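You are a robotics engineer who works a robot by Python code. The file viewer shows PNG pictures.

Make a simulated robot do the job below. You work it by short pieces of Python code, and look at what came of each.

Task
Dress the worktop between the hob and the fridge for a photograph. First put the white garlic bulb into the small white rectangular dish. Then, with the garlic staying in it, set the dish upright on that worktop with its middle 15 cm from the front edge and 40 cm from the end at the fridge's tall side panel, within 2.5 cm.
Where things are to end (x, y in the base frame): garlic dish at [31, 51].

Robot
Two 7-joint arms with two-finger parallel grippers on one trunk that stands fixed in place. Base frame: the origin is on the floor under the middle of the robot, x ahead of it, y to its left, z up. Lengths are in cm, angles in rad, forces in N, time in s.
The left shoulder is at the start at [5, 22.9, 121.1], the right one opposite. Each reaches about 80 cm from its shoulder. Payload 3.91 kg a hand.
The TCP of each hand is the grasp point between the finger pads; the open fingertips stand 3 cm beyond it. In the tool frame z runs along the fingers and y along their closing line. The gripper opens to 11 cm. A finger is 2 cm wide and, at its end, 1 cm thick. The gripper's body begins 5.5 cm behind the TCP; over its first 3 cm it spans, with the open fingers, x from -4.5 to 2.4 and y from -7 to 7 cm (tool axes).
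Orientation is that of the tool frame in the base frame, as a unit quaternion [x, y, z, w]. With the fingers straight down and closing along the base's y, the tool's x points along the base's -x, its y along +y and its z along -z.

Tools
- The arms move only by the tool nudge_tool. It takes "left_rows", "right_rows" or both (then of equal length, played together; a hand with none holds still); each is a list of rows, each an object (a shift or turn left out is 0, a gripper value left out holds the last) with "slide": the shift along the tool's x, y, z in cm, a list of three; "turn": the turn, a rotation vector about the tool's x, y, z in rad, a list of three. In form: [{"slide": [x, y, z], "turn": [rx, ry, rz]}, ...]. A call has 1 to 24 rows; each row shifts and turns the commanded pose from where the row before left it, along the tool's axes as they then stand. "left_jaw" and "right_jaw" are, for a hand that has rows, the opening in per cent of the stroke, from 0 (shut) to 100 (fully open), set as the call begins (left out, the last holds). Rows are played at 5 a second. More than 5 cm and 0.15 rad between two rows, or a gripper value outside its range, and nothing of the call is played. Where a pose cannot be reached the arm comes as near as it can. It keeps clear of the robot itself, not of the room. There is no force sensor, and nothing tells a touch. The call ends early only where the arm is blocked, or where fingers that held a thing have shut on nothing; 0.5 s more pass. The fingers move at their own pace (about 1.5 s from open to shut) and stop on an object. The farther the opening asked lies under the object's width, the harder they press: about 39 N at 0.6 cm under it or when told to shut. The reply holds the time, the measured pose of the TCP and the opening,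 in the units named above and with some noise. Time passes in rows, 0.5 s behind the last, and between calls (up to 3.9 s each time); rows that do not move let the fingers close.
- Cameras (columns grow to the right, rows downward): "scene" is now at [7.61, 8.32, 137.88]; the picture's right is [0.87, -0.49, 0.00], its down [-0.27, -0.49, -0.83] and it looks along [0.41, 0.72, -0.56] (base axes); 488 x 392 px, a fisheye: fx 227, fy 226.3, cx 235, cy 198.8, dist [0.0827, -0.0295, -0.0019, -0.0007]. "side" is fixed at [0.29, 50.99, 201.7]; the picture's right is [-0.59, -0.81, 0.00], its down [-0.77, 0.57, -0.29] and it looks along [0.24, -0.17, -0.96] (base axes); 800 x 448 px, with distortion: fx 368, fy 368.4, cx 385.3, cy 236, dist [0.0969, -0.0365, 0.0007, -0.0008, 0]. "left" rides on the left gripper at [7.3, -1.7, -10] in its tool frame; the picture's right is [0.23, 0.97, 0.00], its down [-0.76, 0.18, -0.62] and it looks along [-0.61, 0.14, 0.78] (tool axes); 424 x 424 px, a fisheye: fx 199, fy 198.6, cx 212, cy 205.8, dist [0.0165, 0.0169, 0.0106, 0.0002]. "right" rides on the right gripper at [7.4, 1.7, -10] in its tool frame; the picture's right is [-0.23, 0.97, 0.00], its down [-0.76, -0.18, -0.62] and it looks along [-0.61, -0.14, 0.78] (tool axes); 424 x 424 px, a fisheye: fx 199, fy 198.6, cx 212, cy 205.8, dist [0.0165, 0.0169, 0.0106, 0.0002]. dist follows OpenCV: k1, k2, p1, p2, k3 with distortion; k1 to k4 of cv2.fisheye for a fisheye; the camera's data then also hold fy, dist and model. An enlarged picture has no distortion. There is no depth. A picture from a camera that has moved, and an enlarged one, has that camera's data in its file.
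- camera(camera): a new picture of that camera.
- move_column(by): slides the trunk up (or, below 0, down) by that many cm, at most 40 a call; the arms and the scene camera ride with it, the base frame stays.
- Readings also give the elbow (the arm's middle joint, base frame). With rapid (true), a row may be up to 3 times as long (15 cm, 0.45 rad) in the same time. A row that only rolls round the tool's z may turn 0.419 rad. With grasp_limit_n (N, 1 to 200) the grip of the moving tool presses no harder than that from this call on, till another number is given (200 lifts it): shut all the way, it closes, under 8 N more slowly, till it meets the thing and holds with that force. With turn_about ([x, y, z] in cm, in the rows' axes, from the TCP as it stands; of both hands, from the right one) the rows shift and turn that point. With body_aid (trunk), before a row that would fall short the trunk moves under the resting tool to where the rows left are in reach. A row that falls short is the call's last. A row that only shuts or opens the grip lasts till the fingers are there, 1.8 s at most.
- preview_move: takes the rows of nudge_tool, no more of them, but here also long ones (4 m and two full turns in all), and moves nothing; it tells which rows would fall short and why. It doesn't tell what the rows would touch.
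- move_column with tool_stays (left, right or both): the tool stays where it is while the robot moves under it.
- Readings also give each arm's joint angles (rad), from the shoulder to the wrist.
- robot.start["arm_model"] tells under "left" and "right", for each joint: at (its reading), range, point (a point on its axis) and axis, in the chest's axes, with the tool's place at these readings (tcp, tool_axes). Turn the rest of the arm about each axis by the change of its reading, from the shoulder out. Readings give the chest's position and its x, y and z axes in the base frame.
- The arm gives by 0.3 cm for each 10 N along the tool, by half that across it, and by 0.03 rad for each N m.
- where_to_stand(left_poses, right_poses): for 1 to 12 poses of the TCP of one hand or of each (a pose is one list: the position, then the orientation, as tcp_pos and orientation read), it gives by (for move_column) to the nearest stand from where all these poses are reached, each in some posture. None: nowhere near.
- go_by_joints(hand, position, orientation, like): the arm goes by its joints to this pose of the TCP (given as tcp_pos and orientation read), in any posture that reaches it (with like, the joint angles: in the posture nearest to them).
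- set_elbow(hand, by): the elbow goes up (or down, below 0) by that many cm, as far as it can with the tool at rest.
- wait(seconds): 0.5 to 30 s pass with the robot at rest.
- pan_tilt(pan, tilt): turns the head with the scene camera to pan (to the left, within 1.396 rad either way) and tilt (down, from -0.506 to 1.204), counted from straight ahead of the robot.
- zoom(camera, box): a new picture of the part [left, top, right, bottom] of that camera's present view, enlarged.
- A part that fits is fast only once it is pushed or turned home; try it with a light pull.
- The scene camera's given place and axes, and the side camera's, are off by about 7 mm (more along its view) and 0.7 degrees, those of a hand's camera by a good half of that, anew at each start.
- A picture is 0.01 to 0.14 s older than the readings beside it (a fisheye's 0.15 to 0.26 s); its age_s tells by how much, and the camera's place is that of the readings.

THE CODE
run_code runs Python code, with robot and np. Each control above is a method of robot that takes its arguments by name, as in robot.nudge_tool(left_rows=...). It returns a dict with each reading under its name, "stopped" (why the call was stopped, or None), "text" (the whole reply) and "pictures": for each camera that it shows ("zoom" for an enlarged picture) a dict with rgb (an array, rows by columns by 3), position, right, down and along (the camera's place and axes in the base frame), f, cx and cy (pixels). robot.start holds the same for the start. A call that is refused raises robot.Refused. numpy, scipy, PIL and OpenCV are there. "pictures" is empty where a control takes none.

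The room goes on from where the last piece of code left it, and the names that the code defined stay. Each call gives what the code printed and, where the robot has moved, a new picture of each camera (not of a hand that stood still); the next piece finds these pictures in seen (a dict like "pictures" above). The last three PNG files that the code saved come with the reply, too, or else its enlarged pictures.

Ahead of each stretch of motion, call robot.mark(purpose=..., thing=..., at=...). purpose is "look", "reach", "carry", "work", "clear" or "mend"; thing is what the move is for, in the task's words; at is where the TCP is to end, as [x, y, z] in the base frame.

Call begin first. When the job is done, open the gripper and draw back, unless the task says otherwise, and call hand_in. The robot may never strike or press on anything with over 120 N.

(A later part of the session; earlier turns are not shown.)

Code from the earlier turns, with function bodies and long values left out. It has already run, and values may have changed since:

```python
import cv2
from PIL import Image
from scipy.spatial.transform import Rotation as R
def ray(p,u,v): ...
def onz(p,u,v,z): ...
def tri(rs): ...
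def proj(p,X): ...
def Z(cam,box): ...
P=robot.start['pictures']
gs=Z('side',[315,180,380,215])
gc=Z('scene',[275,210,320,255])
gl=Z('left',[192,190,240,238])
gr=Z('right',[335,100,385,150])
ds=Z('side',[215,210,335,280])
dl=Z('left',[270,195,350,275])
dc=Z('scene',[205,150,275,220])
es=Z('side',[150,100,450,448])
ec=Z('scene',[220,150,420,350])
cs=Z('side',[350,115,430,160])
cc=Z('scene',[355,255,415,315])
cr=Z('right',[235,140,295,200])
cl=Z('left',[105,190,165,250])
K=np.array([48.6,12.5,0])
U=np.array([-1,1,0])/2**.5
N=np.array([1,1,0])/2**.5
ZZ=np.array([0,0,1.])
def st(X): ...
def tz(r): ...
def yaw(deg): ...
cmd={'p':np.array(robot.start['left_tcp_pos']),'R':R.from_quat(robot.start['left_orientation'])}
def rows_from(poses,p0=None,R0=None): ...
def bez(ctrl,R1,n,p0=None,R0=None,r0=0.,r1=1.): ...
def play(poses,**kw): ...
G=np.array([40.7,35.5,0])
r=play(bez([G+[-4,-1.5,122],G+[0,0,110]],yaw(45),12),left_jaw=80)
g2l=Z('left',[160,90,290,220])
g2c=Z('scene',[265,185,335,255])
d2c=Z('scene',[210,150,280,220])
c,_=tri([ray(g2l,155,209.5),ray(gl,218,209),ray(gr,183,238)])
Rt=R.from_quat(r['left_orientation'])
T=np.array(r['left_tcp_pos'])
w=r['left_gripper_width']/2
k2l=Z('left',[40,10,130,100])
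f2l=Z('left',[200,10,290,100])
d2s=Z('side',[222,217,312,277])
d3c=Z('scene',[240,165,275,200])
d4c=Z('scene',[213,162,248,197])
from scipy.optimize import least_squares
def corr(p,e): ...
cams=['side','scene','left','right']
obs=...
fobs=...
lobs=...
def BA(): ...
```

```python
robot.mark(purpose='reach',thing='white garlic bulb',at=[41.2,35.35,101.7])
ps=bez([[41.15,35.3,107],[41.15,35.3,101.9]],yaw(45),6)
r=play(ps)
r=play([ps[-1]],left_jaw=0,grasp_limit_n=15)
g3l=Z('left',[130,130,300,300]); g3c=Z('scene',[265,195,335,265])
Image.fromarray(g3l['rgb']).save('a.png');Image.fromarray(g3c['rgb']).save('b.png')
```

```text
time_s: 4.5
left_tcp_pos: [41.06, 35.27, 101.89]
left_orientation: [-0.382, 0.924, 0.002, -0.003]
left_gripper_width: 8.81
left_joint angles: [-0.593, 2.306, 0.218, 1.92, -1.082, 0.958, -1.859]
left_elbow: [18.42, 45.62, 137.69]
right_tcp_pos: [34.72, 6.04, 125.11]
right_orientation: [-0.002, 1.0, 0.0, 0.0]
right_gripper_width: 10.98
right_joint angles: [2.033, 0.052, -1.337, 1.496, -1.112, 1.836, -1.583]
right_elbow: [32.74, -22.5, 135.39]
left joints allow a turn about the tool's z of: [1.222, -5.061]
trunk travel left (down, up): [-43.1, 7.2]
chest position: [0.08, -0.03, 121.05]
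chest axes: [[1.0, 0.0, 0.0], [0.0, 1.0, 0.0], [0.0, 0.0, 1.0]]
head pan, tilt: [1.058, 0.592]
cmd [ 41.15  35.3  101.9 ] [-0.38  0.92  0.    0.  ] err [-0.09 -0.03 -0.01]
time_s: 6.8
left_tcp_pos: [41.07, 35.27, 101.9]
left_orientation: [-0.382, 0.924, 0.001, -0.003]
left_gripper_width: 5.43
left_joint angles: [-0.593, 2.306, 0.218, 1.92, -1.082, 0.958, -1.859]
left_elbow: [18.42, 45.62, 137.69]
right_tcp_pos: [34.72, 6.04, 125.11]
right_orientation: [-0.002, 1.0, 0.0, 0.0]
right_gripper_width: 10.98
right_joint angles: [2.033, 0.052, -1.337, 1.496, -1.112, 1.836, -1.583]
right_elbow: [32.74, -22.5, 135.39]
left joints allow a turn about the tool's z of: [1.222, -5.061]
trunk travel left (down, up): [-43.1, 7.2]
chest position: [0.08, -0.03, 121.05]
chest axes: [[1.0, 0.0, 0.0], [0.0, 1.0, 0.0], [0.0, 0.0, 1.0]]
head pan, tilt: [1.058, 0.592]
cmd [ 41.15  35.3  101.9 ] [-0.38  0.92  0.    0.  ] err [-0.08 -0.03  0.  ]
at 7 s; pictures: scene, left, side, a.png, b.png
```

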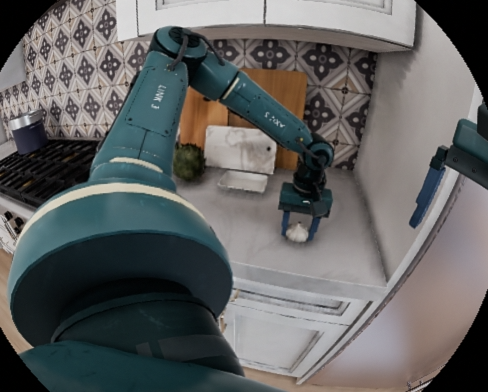

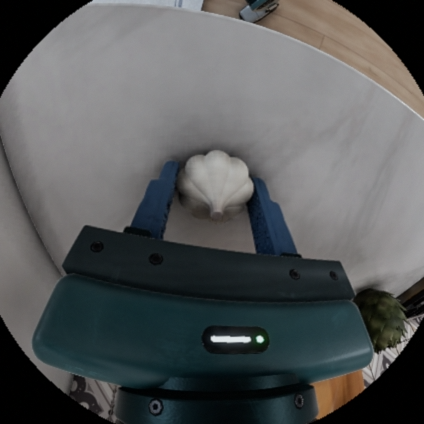

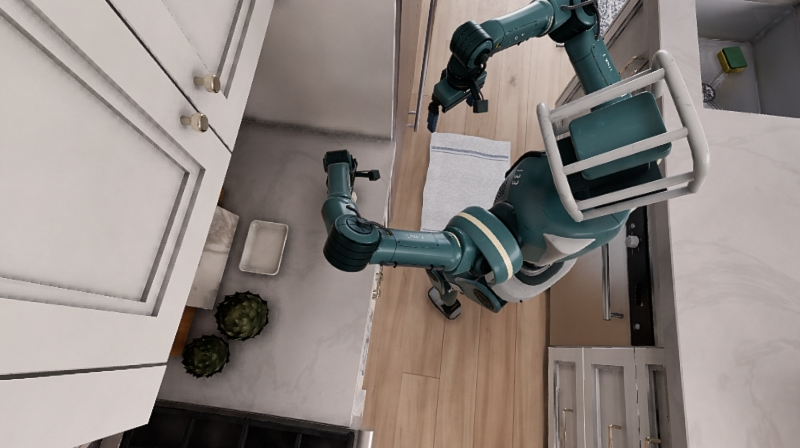

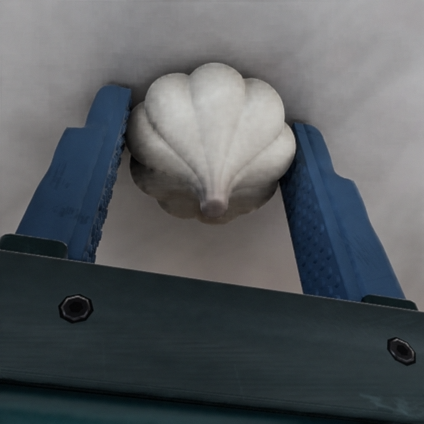

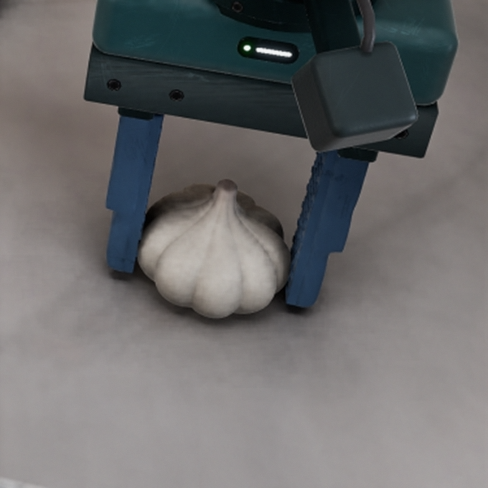

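```python
T3=np.array(r['left_tcp_pos']);R3=R.from_quat(r['left_orientation']);w3=r['left_gripper_width']/2
fobs+=[('scene',g3c,T3,R3,w3,1,1,132,273),('scene',g3c,T3,R3,w3,1,-1,287,304),('left',g3l,T3,R3,w3,1,-1,131,87),('left',g3l,T3,R3,w3,1,1,292,122)]
E,X=BA()
D=np.mean([X[k] for k in('BR','BL','TR','TL')],0);print(D)
Dxy=D*[1,1,0]
robot.mark(purpose='carry',thing='white garlic bulb',at=[float(D[0]),float(D[1]),102.4])
r=play(bez([cmd['p']+[0,0,11],Dxy+[0,-3,113],Dxy+[0,0,106.5]],yaw(45),14))
g4l=Z('left',[100,80,330,310]); g4c=Z('scene',[205,140,285,220])
Image.fromarray(cv2.resize(g4l['rgb'],None,fx=2,fy=2,interpolation=cv2.INTER_CUBIC)).save('a.png');Image.fromarray(g4c['rgb']).save('b.png')
```

```text
cost 17.46838764867043 [2.81 0.94] 44.98793984843744
side [-0.29  0.24  0.27] [-0.39 -0.16  0.21]
scene [0.97 0.38 0.94] [-0.62 -0.23 -0.29]
left [ 0.11 -0.23 -0.07] [-0.35 -0.52  0.18]
right [0.01 0.08 0.54] [-0.09 -0.06  0.  ]
BL [ 41.07  71.62 100.19] [0.27 0.38 0.37]
BR [ 34.05  64.49 100.21] [0.22 0.33 0.36]
K [48.56 12.26 98.1 ] [0.17 0.12 0.26]
TL [ 51.28  61.57 100.19] [0.32 0.32 0.37]
TR [ 44.24  54.32 100.21] [0.27 0.28 0.36]
gc [41.29 35.44 99.82] [0.17 0.15 0.32]
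tip [ 41.11  35.21 103.26] [0.11 0.1  0.22]
[ 42.66  63.   100.2 ]
time_s: 9.9
left_tcp_pos: [42.81, 63.15, 106.56]
left_orientation: [-0.382, 0.924, 0.001, -0.002]
left_gripper_width: 5.43
left_joint angles: [-0.712, 2.058, 0.229, 1.012, -0.965, 1.351, -2.752]
left_elbow: [16.21, 49.97, 131.21]
right_tcp_pos: [34.72, 6.04, 125.11]
right_orientation: [-0.002, 1.0, 0.0, 0.0]
right_gripper_width: 10.98
right_joint angles: [2.033, 0.052, -1.337, 1.496, -1.112, 1.836, -1.583]
right_elbow: [32.74, -22.5, 135.39]
left joints allow a turn about the tool's z of: [0.175, -6.283]
trunk travel left (down, up): [-43.1, 7.2]
chest position: [0.08, -0.03, 121.05]
chest axes: [[1.0, 0.0, 0.0], [0.0, 1.0, 0.0], [0.0, 0.0, 1.0]]
head pan, tilt: [1.058, 0.592]
cmd [ 42.66  63.   106.5 ] [-0.38  0.92  0.    0.  ] err [0.15 0.15 0.06]
at 10 s; pictures: scene, left, side, a.png, b.png
```

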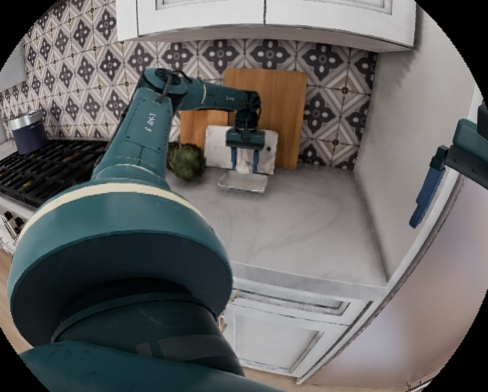

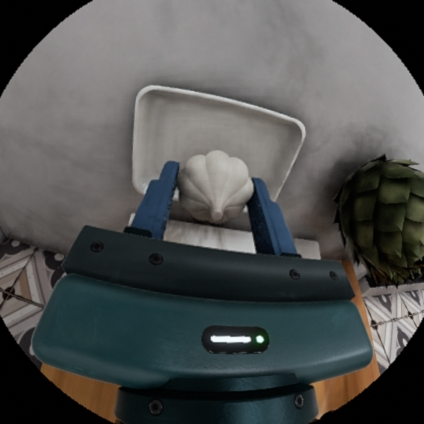

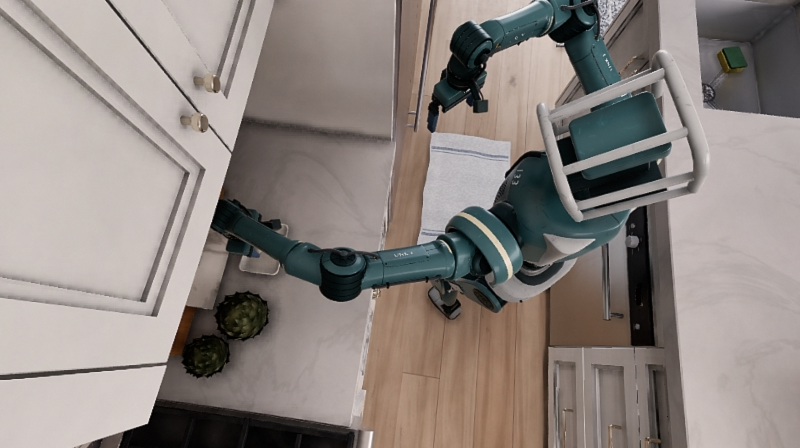

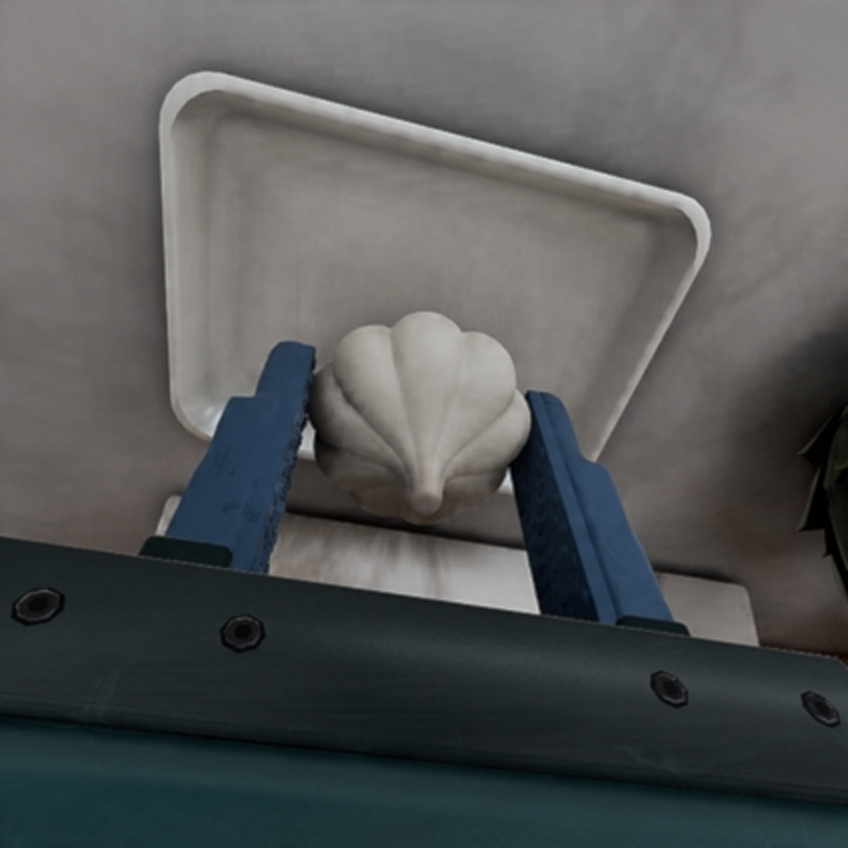

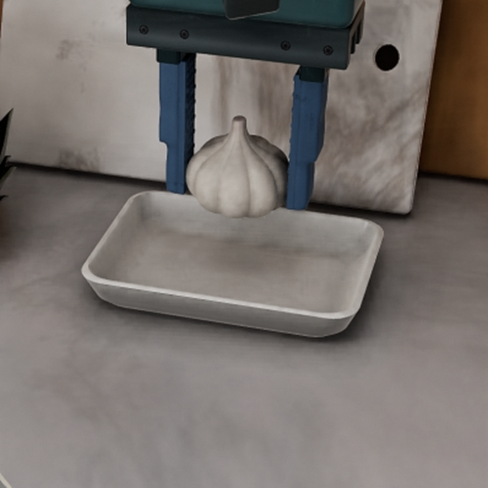

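```python
T4=np.array(r['left_tcp_pos']);R4=R.from_quat(r['left_orientation']);w4=r['left_gripper_width']/2
fobs+=[('scene',g4c,T4,R4,w4,1,1,184,193),('scene',g4c,T4,R4,w4,1,-1,286,208)]
obs+=[('TR','left',g4l,181/2,87/2),('BR','left',g4l,703/2,211/2),('TL','left',g4l,184/2,420/2)]
E,X=BA()
D=np.mean([X[k] for k in('BR','BL','TR','TL')],0);print(D,st(D))
zr=D[2]; zt=X['K'][2]
L4=corr(g4l,E['left']);C4=corr(g4c,E['scene']);C2=corr(d2c,E['scene']);S2=corr(d2s,E['side'])
for nm,uv in dict(fr_out1=(160,150),fr_out2=(169,380),fr_in1=(172,150),front_out1=(260,83),front_out2=(660,186),front_in=(256,100),hob_out1=(702,264),hob_out2=(606,450),hob_in=(690,262),back=(303,459)).items():
    print(nm,st(onz(L4,uv[0]/2,uv[1]/2,zr)))
print('scene rim',[st(onz(C2,*uv,zr)).round(2).tolist() for uv in [(85,255),(340,294),(64,228),(108,162),(380,278),(405,198)]])
print('scene base',[st(onz(C2,*uv,zt)).round(2).tolist() for uv in [(78,268),(102,280),(200,296),(335,315),(358,308)]])
print('side rim',[st(onz(S2,*uv,zr)).round(2).tolist() for uv in [(420,37),(518,250),(320,418),(234,210)]])
print('board top',tri([ray(corr(P['scene'],E['scene']),278,131),ray(corr(P['left'],E['left']),340,288)]))
a=Z('left',[115,75,245,205]); b=Z('scene',[245,168,275,198]);c=Z('scene',[210,168,240,198])
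Image.fromarray(cv2.resize(a['rgb'],None,fx=2,fy=2,interpolation=cv2.INTER_CUBIC)).save('a.png');Image.fromarray(cv2.resize(d2c['rgb'][120:340,40:430],None,fx=3,fy=3,interpolation=cv2.INTER_CUBIC)).save('b.png')
```

```text
cost 23.385629668458186 [2.82 0.95] 45.013583970687876
side [-0.33  0.27  0.41] [-0.35 -0.1   0.14]
scene [0.98 0.44 0.85] [-0.51 -0.25 -0.25]
left [ 0.11 -0.21 -0.14] [-0.33 -0.55  0.18]
right [-0.02  0.09  0.49] [-0.09 -0.07  0.  ]
BL [ 40.98  71.49 100.32] [0.19 0.26 0.26]
BR [ 33.97  64.26 100.33] [0.13 0.18 0.25]
K [48.52 12.23 98.16] [0.17 0.12 0.26]
TL [ 51.04  61.42 100.31] [0.2  0.18 0.26]
TR [ 44.05  54.36 100.31] [0.16 0.16 0.25]
gc [41.26 35.4  99.88] [0.17 0.14 0.31]
tip [ 41.08  35.17 103.32] [0.11 0.09 0.21]
[ 42.51  62.88 100.32] [ 39.93  31.32 100.32]
fr_out1 [ 32.62  27.85 100.32]
fr_out2 [ 32.59  34.58 100.32]
fr_in1 [ 32.91  27.78 100.32]
front_out1 [ 34.99  25.88 100.32]
front_out2 [ 45.29  25.82 100.32]
front_in [ 34.91  26.24 100.32]
hob_out1 [ 47.43  27.39 100.32]
hob_out2 [ 47.61  34.05 100.32]
hob_in [ 47.07  27.42 100.32]
back [ 37.16  36.84 100.32]
scene rim [[45.67, 25.91, 100.32], [33.85, 25.87, 100.32], [47.4, 27.95, 100.32], [47.45, 34.81, 100.32], [32.39, 27.67, 100.32], [32.46, 35.25, 100.32]]
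scene base [[46.81, 28.04, 98.16], [45.37, 27.33, 98.16], [40.57, 27.26, 98.16], [34.25, 27.42, 98.16], [33.34, 28.28, 98.16]]
side rim [[32.4, 31.43, 100.32], [40.11, 25.76, 100.32], [47.47, 31.55, 100.32], [40.19, 36.75, 100.32]]
board top (array([ 30.55,  42.21, 125.55]), [5.22, 5.22])
at 10 s; pictures: a.png, b.png
```

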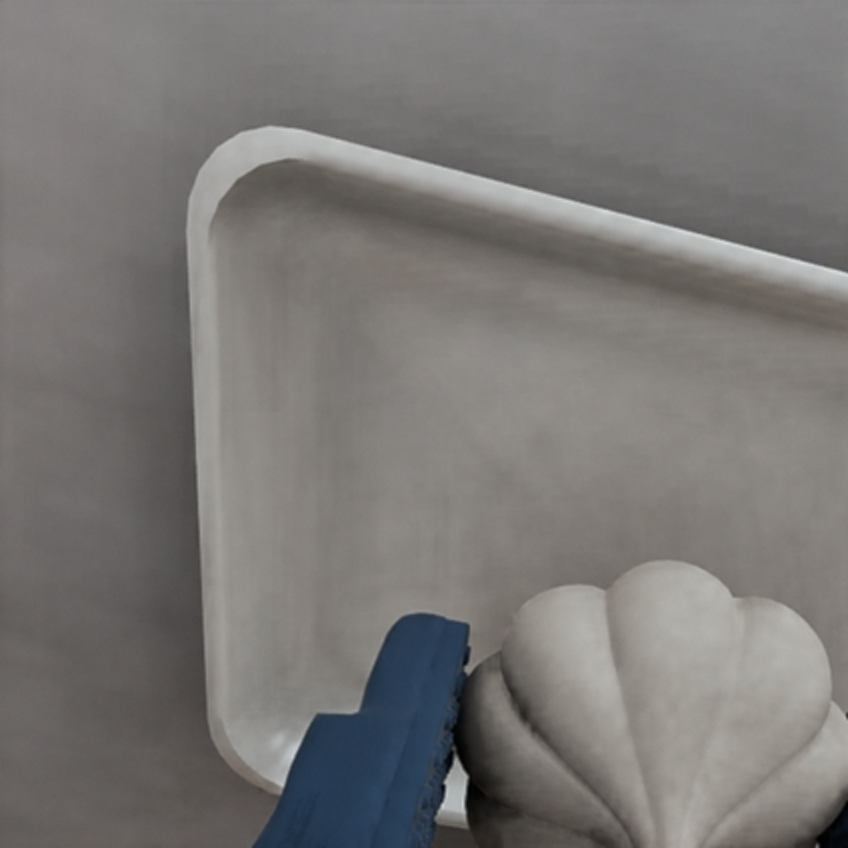

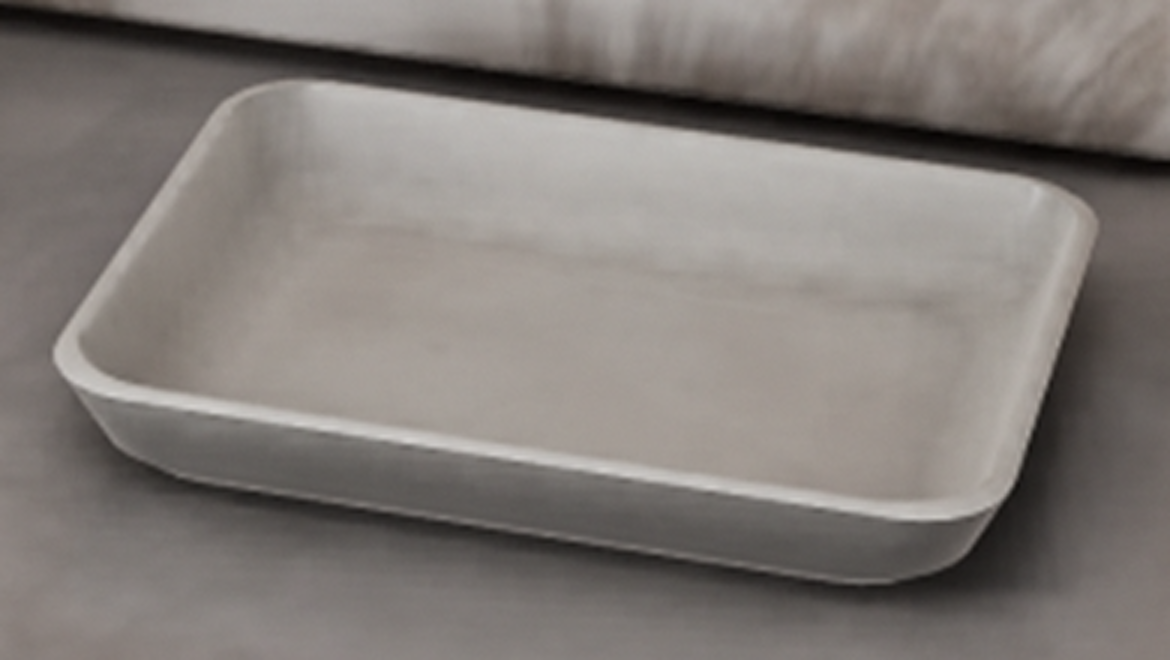

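```python
def cv(x,y): return 40+(x+.5)/3-.5,120+(y+.5)/3-.5
for a_,b_ in (((57,368),(116,445)),((1001,500),(960,558))):
    n_=np.cross(ray(C2,*cv(*a_))[1],ray(C2,*cv(*b_))[1]);n_/=np.linalg.norm(n_)
    print(n_@U,n_@N,n_[2],np.degrees(np.arcsin(abs(n_[2]))),np.degrees(np.arctan(abs(n_[2])/(abs(n_@U)+abs(n_@N)))))
for zz in (98.16,98.5,98.8):
    print(zz,[st(onz(C2,*cv(*uv),zz))[:2].round(2).tolist() for uv in [(118,447),(160,470),(190,482),(500,527),(860,584),(900,582),(955,562)]])
    print('  floor',[st(onz(C2,*cv(*uv),zz))[:2].round(2).tolist() for uv in [(340,225),(880,303)]],st(onz(corr(a,E['left']),160,250,zz)),st(onz(S2,292,240,zz)))
def W(s,t,z): return K+s*U+t*N+z*ZZ
def tilt(deg,yw=45): return R.from_rotvec(N*np.radians(deg))*yaw(yw)
Rg=tilt(24);print(Rg.apply([0,0,1])@U)
zg=Rg.apply([0,0,1])
tip=W(33.3,31.3,99.0);Tg=tip-2.9*zg
ps=[(W(40,31.3,102.3),yaw(45)),(W(39,31.3,108),yaw(45)),(Tg-4*zg,Rg),(Tg,Rg),(Tg+[0,0,3],Rg),(Tg+[0,0,3]-16.3*N,Rg),(Tg-16.3*N,Rg),(Tg-16.3*N-12*zg,Rg)]
print(robot.preview_move(left_rows=rows_from(ps))['text'])
```

```text
0.6638445743792553 -0.5636824129171597 -0.49150027307735467 29.43923795221033 21.82110227334145
0.891175856429522 0.15597138813693845 0.4260029565622101 25.21416381822569 22.137593006967098
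98.16 [[46.74, 28.0], [45.89, 27.53], [45.32, 27.32], [40.31, 27.4], [34.64, 27.36], [34.06, 27.58], [33.36, 28.37]]
  floor [[45.42, 35.92], [35.99, 35.85]] [34.01 31.65 98.16] [40.56 35.16 98.16]
98.5 [[46.56, 27.48], [45.7, 27.01], [45.14, 26.81], [40.17, 26.89], [34.55, 26.85], [33.99, 27.07], [33.29, 27.84]]
  floor [[45.24, 35.34], [35.89, 35.26]] [34.09 31.51 98.5 ] [40.63 35.02 98.5 ]
98.8 [[46.39, 27.02], [45.54, 26.56], [44.99, 26.36], [40.06, 26.43], [34.48, 26.4], [33.92, 26.62], [33.23, 27.38]]
  floor [[45.09, 34.82], [35.81, 34.74]] [34.15 31.38 98.8 ] [40.69 34.9  98.8 ]
0.40673664307580026
every row is in reach
at 10 s; pictures: scene, side
```

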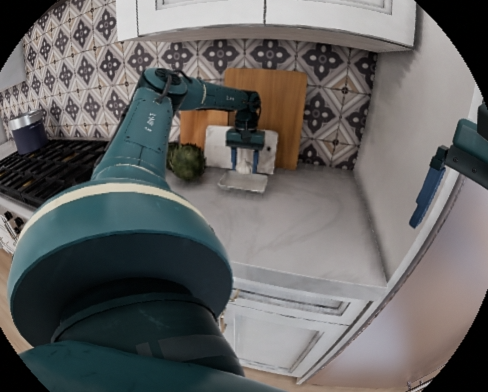

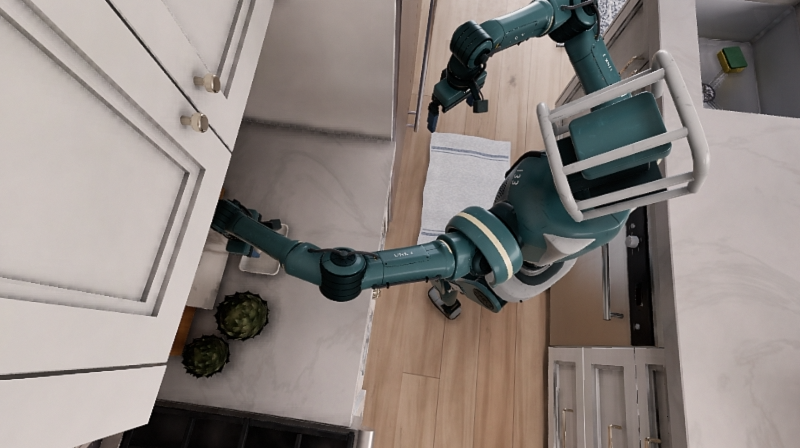

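```python
pl=W(40.0,31.1,102.3)
robot.mark(purpose='carry',thing='white garlic bulb',at=[float(x) for x in pl])
ps=bez([pl],yaw(45),6); r=play(ps)
g5l=Z('left',[100,80,330,310]); g5c=Z('scene',[205,140,285,220])
up=W(40.0,31.1,107.6)
robot.mark(purpose='clear',thing='white garlic bulb',at=[float(x) for x in up])
r=play([ps[-1]]+bez([up],yaw(45),5),left_jaw=68)
g6l=Z('left',[100,60,330,290]); g6c=Z('scene',[205,140,285,220])
Image.fromarray(cv2.resize(np.hstack([g5l['rgb'],g6l['rgb']]),None,fx=2,fy=2,interpolation=cv2.INTER_CUBIC)).save('a.png');Image.fromarray(np.hstack([g5c['rgb'],g6c['rgb']])).save('b.png')
```

```text
time_s: 11.4
left_tcp_pos: [42.23, 62.8, 102.34]
left_orientation: [-0.382, 0.924, 0.002, -0.001]
left_gripper_width: 5.43
left_joint angles: [-0.778, 2.026, 0.227, 1.061, -0.97, 1.25, -2.735]
left_elbow: [16.33, 50.57, 129.85]
right_tcp_pos: [34.7, 6.02, 125.13]
right_orientation: [-0.002, 1.0, 0.0, 0.0]
right_gripper_width: 10.98
right_joint angles: [2.033, 0.052, -1.337, 1.496, -1.112, 1.836, -1.583]
right_elbow: [32.74, -22.5, 135.39]
left joints allow a turn about the tool's z of: [0.175, -6.283]
trunk travel left (down, up): [-43.1, 7.2]
chest position: [0.06, -0.05, 121.06]
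chest axes: [[1.0, 0.0, 0.0002], [0.0, 1.0, 0.0003], [-0.0002, -0.0003, 1.0]]
head pan, tilt: [1.058, 0.592]
cmd [ 42.31  62.78 102.3 ] [-0.38  0.92  0.    0.  ] err [-0.08  0.02  0.04]
time_s: 13.4
left_tcp_pos: [42.31, 62.8, 107.55]
left_orientation: [-0.382, 0.924, 0.002, -0.001]
left_gripper_width: 7.47
left_joint angles: [-0.656, 2.053, 0.208, 1.038, -0.981, 1.368, -2.74]
left_elbow: [15.5, 50.08, 131.54]
right_tcp_pos: [34.72, 6.04, 125.11]
right_orientation: [-0.002, 1.0, 0.0, 0.0]
right_gripper_width: 10.98
right_joint angles: [2.033, 0.052, -1.337, 1.496, -1.112, 1.836, -1.583]
right_elbow: [32.74, -22.5, 135.39]
left joints allow a turn about the tool's z of: [0.175, -6.109]
trunk travel left (down, up): [-43.1, 7.2]
chest position: [0.08, -0.03, 121.05]
chest axes: [[1.0, 0.0, 0.0], [0.0, 1.0, 0.0], [0.0, 0.0, 1.0]]
head pan, tilt: [1.058, 0.592]
cmd [ 42.31  62.78 107.6 ] [-0.38  0.92  0.    0.  ] err [ 0.    0.02 -0.05]
at 13 s; pictures: scene, left, side, a.png, b.png
```

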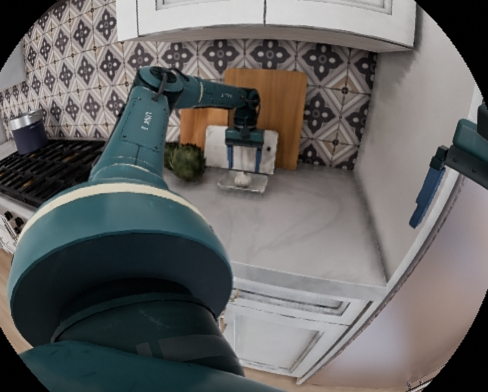

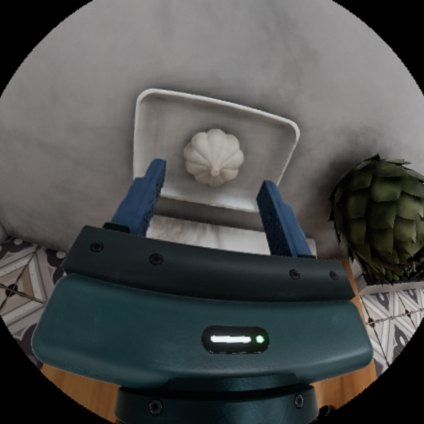

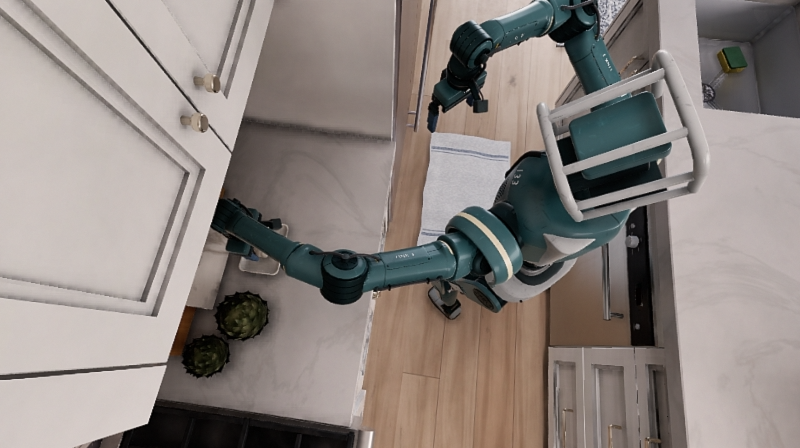

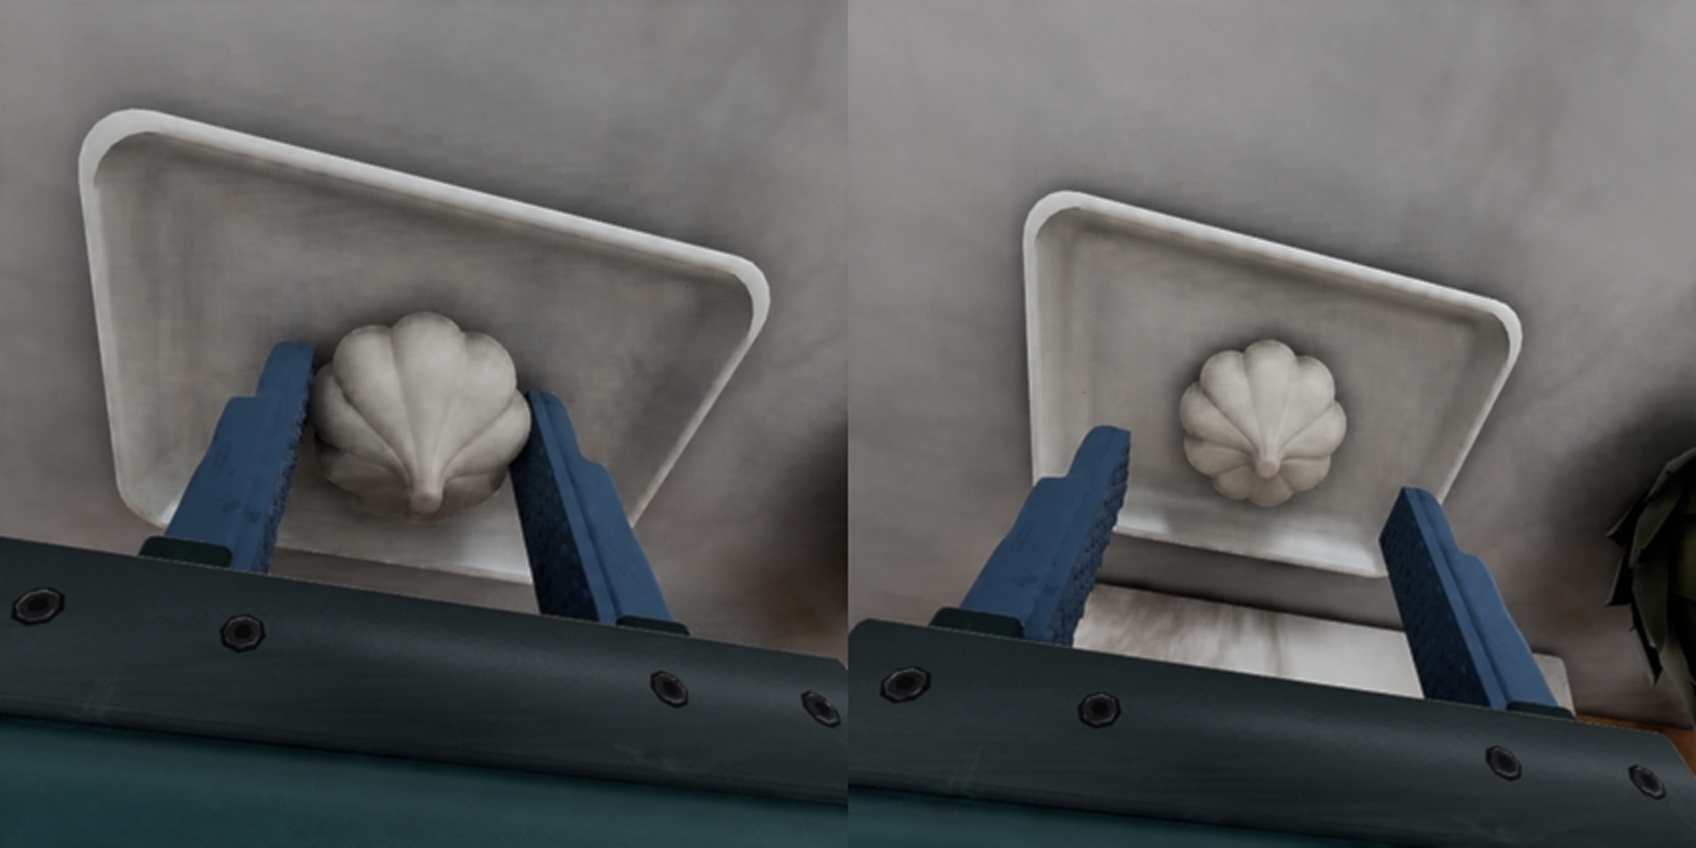

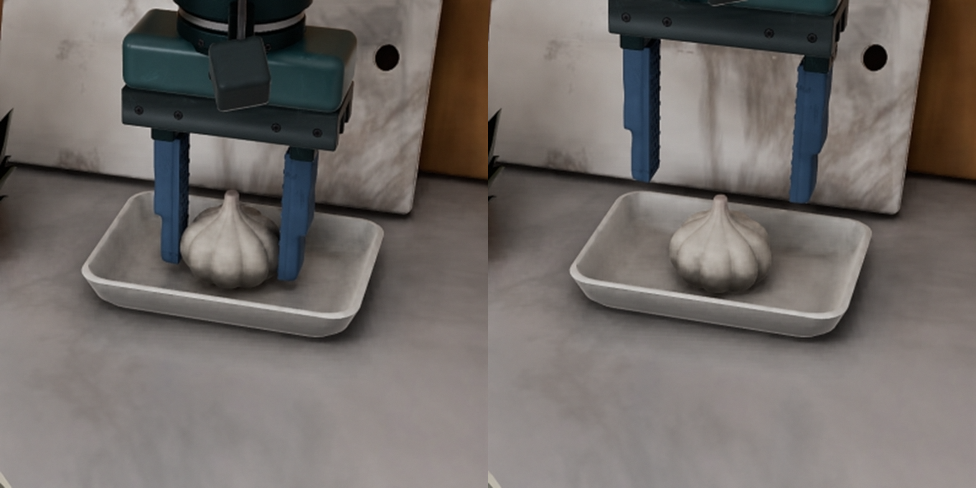

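```python
obs+=[('TR','left',g5l,100/2,123/2),('BR','left',g5l,762/2,273/2),('TL','left',g5l,131/2,510/2),('TR','left',g6l,(1042-848)/2,203/2),('BR','left',g6l,(1516-848)/2,316/2)]
E,X=BA()
D=np.mean([X[k] for k in('BR','BL','TR','TL')],0);zr=D[2];print(st(D))
L5=corr(g5l,E['left']);print([st(onz(L5,u/2,v/2,zr)) for u,v in [(80,180),(117,480),(96,190)]])
Rg=tilt(23);zg=Rg.apply([0,0,1])
tip=W(33.27,31.3,99.02);Tg=tip-3*zg
robot.mark(purpose='reach',thing='small white rectangular dish',at=[float(x) for x in Tg])
pre=Tg-2.6*zg
ps=bez([W(34.5,31.2,108.2),pre-3.2*zg,pre],Rg,9,r1=0.85)
print([st(p).round(1).tolist() for p,_ in ps])
r=play(ps,left_jaw=18)
g7l=Z('left',[140,90,330,280]); g7c=Z('scene',[230,150,290,210])
Image.fromarray(cv2.resize(g7l['rgb'],None,fx=2,fy=2,interpolation=cv2.INTER_CUBIC)).save('a.png');Image.fromarray(g7c['rgb']).save('b.png')
```

```text
cost 28.33010608376106 [2.83 0.95] 45.04961050267073
side [-0.34  0.29  0.46] [-0.33 -0.07  0.09]
scene [0.96 0.41 0.85] [-0.57 -0.24 -0.28]
left [ 0.12 -0.19 -0.18] [-0.28 -0.6   0.15]
right [-0.03  0.1   0.48] [-0.1  -0.07 -0.01]
BL [ 40.96  71.47 100.25] [0.18 0.24 0.25]
BR [ 33.96  64.16 100.25] [0.1  0.14 0.23]
K [48.51 12.2  98.2 ] [0.17 0.12 0.26]
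TL [ 51.01  61.36 100.23] [0.19 0.16 0.24]
TR [ 43.97  54.37 100.23] [0.13 0.12 0.24]
gc [41.25 35.37 99.89] [0.17 0.14 0.31]
tip [ 41.06  35.15 103.33] [0.11 0.09 0.21]
[ 39.92  31.26 100.24]
[array([ 32.65,  27.21, 100.24]), array([ 32.62,  34.87, 100.24]), array([ 32.93,  27.33, 100.24])]
[[39.7, 31.1, 107.6], [38.7, 31.1, 107.7], [37.2, 31.2, 107.8], [35.4, 31.2, 107.7], [33.5, 31.2, 107.3], [31.8, 31.3, 106.6], [30.9, 31.3, 105.5], [31.0, 31.3, 104.5], [31.1, 31.3, 104.2]]
time_s: 15.7
left_tcp_pos: [48.66, 56.57, 103.99]
left_orientation: [-0.377, 0.904, 0.182, -0.08]
left_gripper_width: 3.06
left_joint angles: [-1.066, 2.436, 0.258, 0.894, -0.951, 1.415, -2.534]
left_elbow: [26.66, 42.5, 131.03]
right_tcp_pos: [34.71, 6.05, 125.12]
right_orientation: [-0.002, 1.0, 0.0, 0.0]
right_gripper_width: 10.98
right_joint angles: [2.033, 0.052, -1.337, 1.496, -1.112, 1.836, -1.583]
right_elbow: [32.74, -22.5, 135.39]
left joints allow a turn about the tool's z of: [0.524, -5.585]
trunk travel left (down, up): [-43.1, 7.2]
chest position: [0.07, -0.02, 121.05]
chest axes: [[1.0, 0.0, 0.0001], [0.0, 1.0, -0.0001], [-0.0001, 0.0001, 1.0]]
head pan, tilt: [1.058, 0.592]
cmd [ 48.75  56.61 104.17] [-0.38  0.91  0.18 -0.08] err [-0.09 -0.04 -0.18]
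at 16 s; pictures: scene, left, side, a.png, b.png
```

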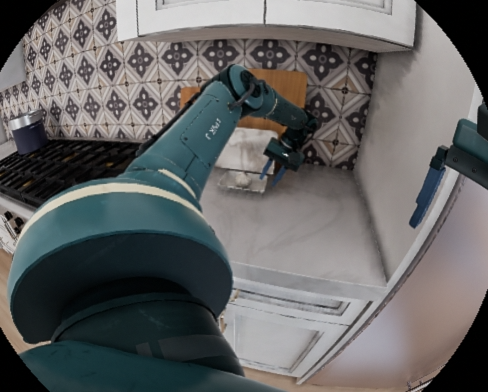

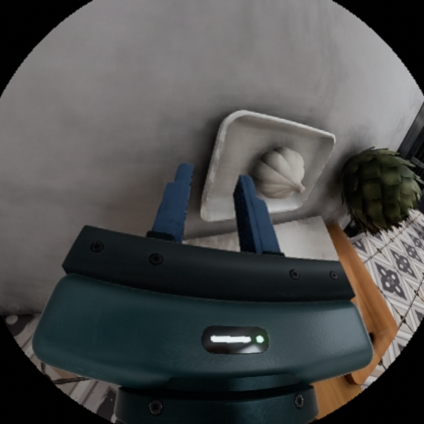

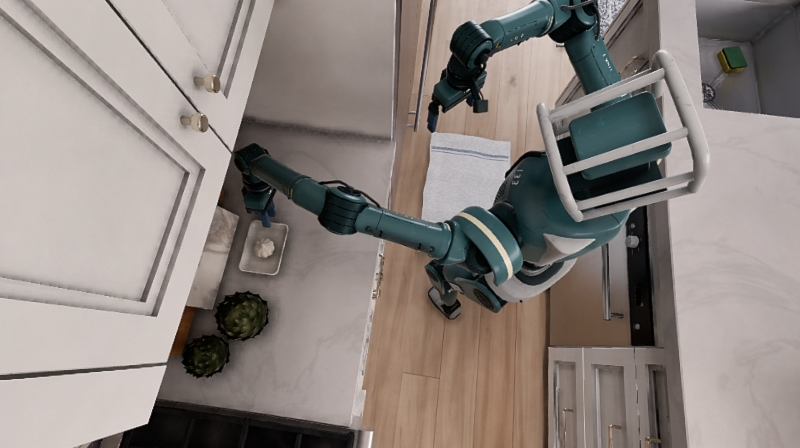

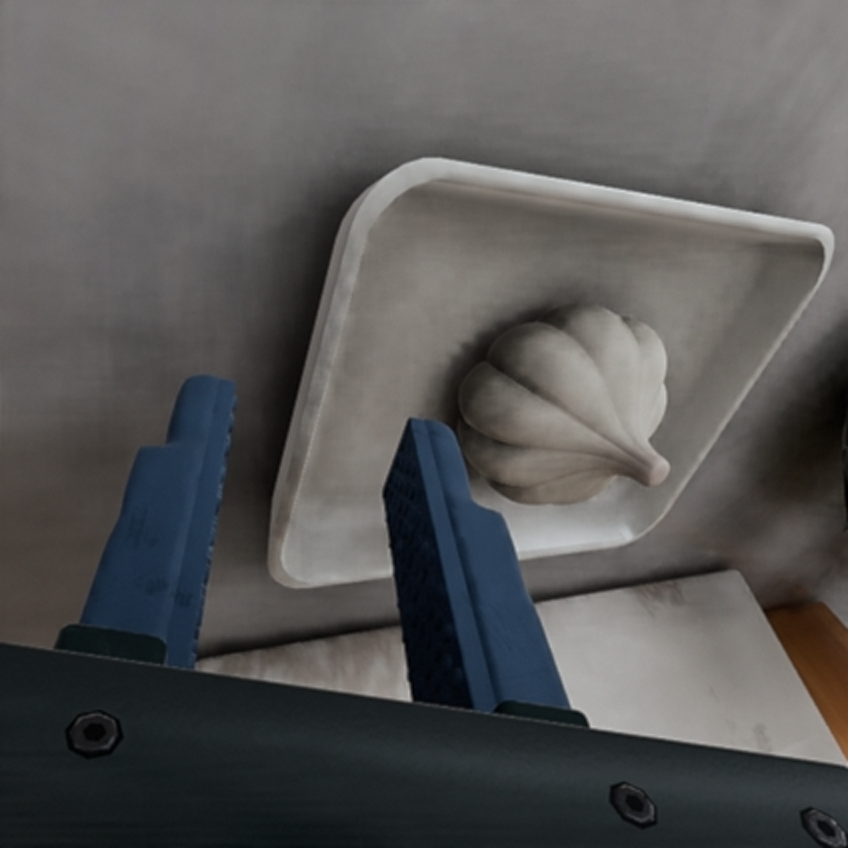

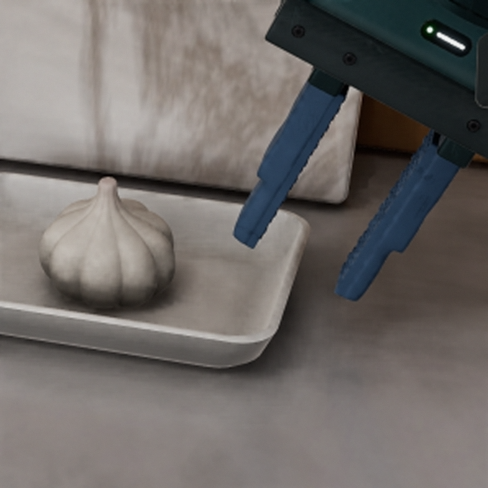

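```python
q=robot.camera(camera='left');print(q['text'])
T7=np.array(r['left_tcp_pos']);R7=R.from_quat(r['left_orientation'])
obs+=[('TR','left',g7l,385/2,177/2),('BR','left',g7l,832/2,236/2),('TL','left',g7l,277/2,582/2),('BL','left',g7l,641/2,537/2),
('tip2','left',g7l,659/2,470/2),('tip2','left',g6l,(1268-848)/2,467/2),('tip2','scene',g7c,107,181)]
E,X=BA()
D=np.mean([X[k] for k in('BR','BL','TR','TL')],0);zr=D[2];print(D,st(D))
L7=corr(g7l,E['left']);L5=corr(g5l,E['left'])
def sz(r_): o,d=r_; return np.array([(o-K)@U,o[2]]),np.array([d@U,d[2]])
for uv7,uv5 in (((318,380),(98,330)),((333,380),(110,330))):
    (o1,d1),(o2,d2)=sz(ray(L7,uv7[0]/2,uv7[1]/2)),sz(ray(L5,uv5[0]/2,uv5[1]/2))
    a_=np.linalg.solve(np.stack([d1,-d2],1),o2-o1);e=o1+a_[0]*d1;print('rim s,z',e,'tool',R7.inv().apply(W(e[0],st(D)[1],e[1])-T7),np.degrees(np.arctan2(d1[0],-d1[1])))
print([st(onz(L7,302/2,380/2,z_)) for z_ in (98.2,98.5,98.8)])
g8l=Z('left',[140,90,330,280]);Image.fromarray(cv2.resize(g8l['rgb'],None,fx=2,fy=2,interpolation=cv2.INTER_CUBIC)).save('a.png')
```

```text
taken
cost 31.630908172896653 [2.74 0.95] 45.01475243299948
side [-0.33  0.26  0.38] [-0.34 -0.09  0.14]
scene [0.98 0.42 0.79] [-0.48 -0.26 -0.28]
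left [ 0.1  -0.15 -0.24] [-0.31 -0.57  0.2 ]
right [-0.02  0.12  0.44] [-0.1  -0.06  0.01]
BL [ 41.01  71.51 100.42] [0.13 0.2  0.18]
BR [ 33.97  64.12 100.42] [0.1  0.13 0.18]
K [48.49 12.22 98.28] [0.16 0.12 0.25]
TL [ 50.94  61.37 100.44] [0.15 0.15 0.18]
TR [ 43.92  54.39 100.43] [0.11 0.12 0.18]
gc [41.25 35.38 99.97] [0.17 0.14 0.3 ]
tip [ 41.07  35.15 103.41] [0.11 0.09 0.2 ]
tip2 [ 42.03  62.8  103.85] [0.08 0.13 0.16]
[ 42.46  62.85 100.43] [ 39.94  31.26 100.43]
rim s,z [ 32.74 100.57] tool [-0.09  0.15  3.78] 30.27665090932094
rim s,z [ 33.04 100.67] tool [-0.09  0.47  3.81] 31.530847753953427
[array([33.67, 31.76, 98.2 ]), array([33.5, 31.6, 98.5]), array([33.34, 31.43, 98.8 ])]
at 16 s; pictures: a.png
```

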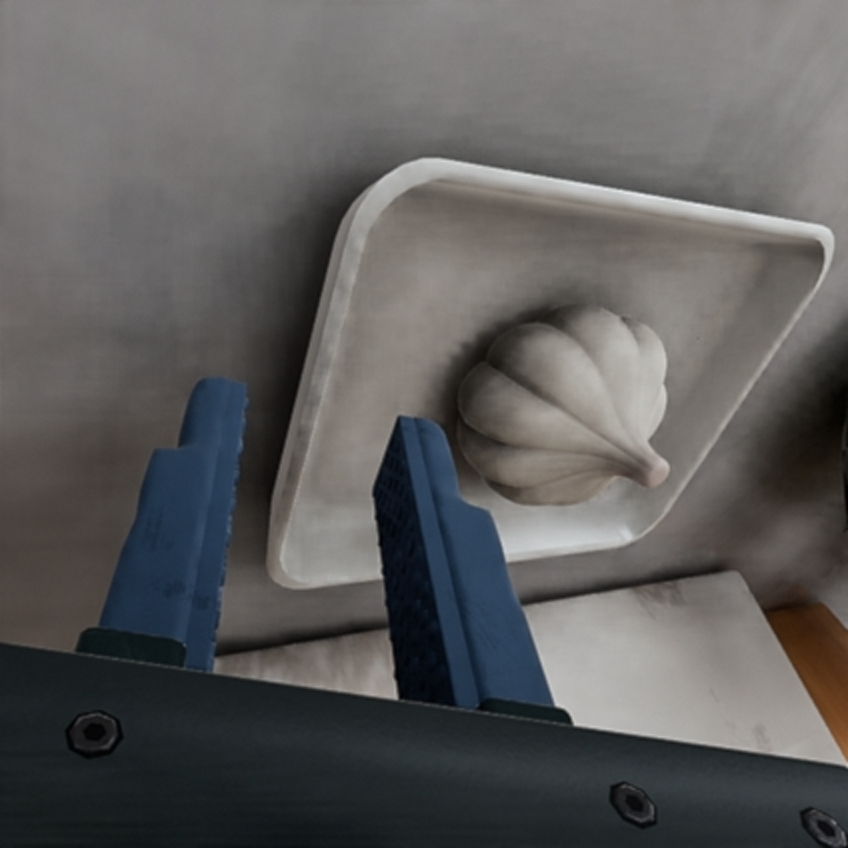

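```python
Rg=tilt(22);zg=Rg.apply([0,0,1])
tip=W(33.53,31.3,99.05);Tg=tip-3*zg
robot.mark(purpose='reach',thing='small white rectangular dish',at=[float(x) for x in Tg])
ps=bez([Tg],Rg,5)
r=play(ps,left_jaw=14)
g9l=Z('left',[140,90,360,290]); g9c=Z('scene',[210,145,290,215])
r=play([ps[-1]],left_jaw=0,grasp_limit_n=35)
g10l=Z('left',[140,90,360,290]); g10c=Z('scene',[210,145,290,215])
Image.fromarray(cv2.resize(np.hstack([g9l['rgb'],g10l['rgb']]),None,fx=2,fy=2,interpolation=cv2.INTER_CUBIC)).save('a.png');Image.fromarray(np.hstack([g9c['rgb'],g10c['rgb']])).save('b.png')
```

```text
time_s: 17.4
left_tcp_pos: [47.49, 57.52, 101.82]
left_orientation: [-0.375, 0.907, 0.176, -0.073]
left_gripper_width: 1.58
left_joint angles: [-1.073, 2.396, 0.248, 0.942, -0.967, 1.346, -2.527]
left_elbow: [26.39, 43.41, 130.42]
right_tcp_pos: [34.71, 6.02, 125.12]
right_orientation: [-0.002, 1.0, 0.0, 0.0]
right_gripper_width: 10.98
right_joint angles: [2.033, 0.052, -1.337, 1.496, -1.112, 1.836, -1.583]
right_elbow: [32.74, -22.5, 135.39]
left joints allow a turn about the tool's z of: [0.524, -5.585]
trunk travel left (down, up): [-43.1, 7.2]
chest position: [0.07, -0.05, 121.05]
chest axes: [[1.0, 0.0, 0.0001], [0.0, 1.0, 0.0002], [-0.0001, -0.0002, 1.0]]
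head pan, tilt: [1.058, 0.592]
cmd [ 47.82  57.55 101.83] [-0.38  0.91  0.18 -0.07] err [-0.33 -0.03 -0.01]
time_s: 18.4
left_tcp_pos: [47.49, 57.52, 101.63]
left_orientation: [-0.375, 0.908, 0.173, -0.071]
left_gripper_width: 0.31
left_joint angles: [-1.07, 2.391, 0.248, 0.948, -0.967, 1.34, -2.527]
left_elbow: [26.27, 43.63, 130.37]
right_tcp_pos: [34.71, 6.05, 125.12]
right_orientation: [-0.002, 1.0, 0.0, 0.0]
right_gripper_width: 10.98
right_joint angles: [2.033, 0.052, -1.337, 1.496, -1.112, 1.836, -1.583]
right_elbow: [32.74, -22.5, 135.39]
left joints allow a turn about the tool's z of: [0.524, -5.585]
trunk travel left (down, up): [-43.1, 7.2]
chest position: [0.07, -0.02, 121.05]
chest axes: [[1.0, 0.0, 0.0001], [0.0, 1.0, -0.0001], [-0.0001, 0.0001, 1.0]]
head pan, tilt: [1.058, 0.592]
cmd [ 47.82  57.55 101.83] [-0.38  0.91  0.18 -0.07] err [-0.33 -0.03 -0.2 ]
at 18 s; pictures: scene, left, side, a.png, b.png
```

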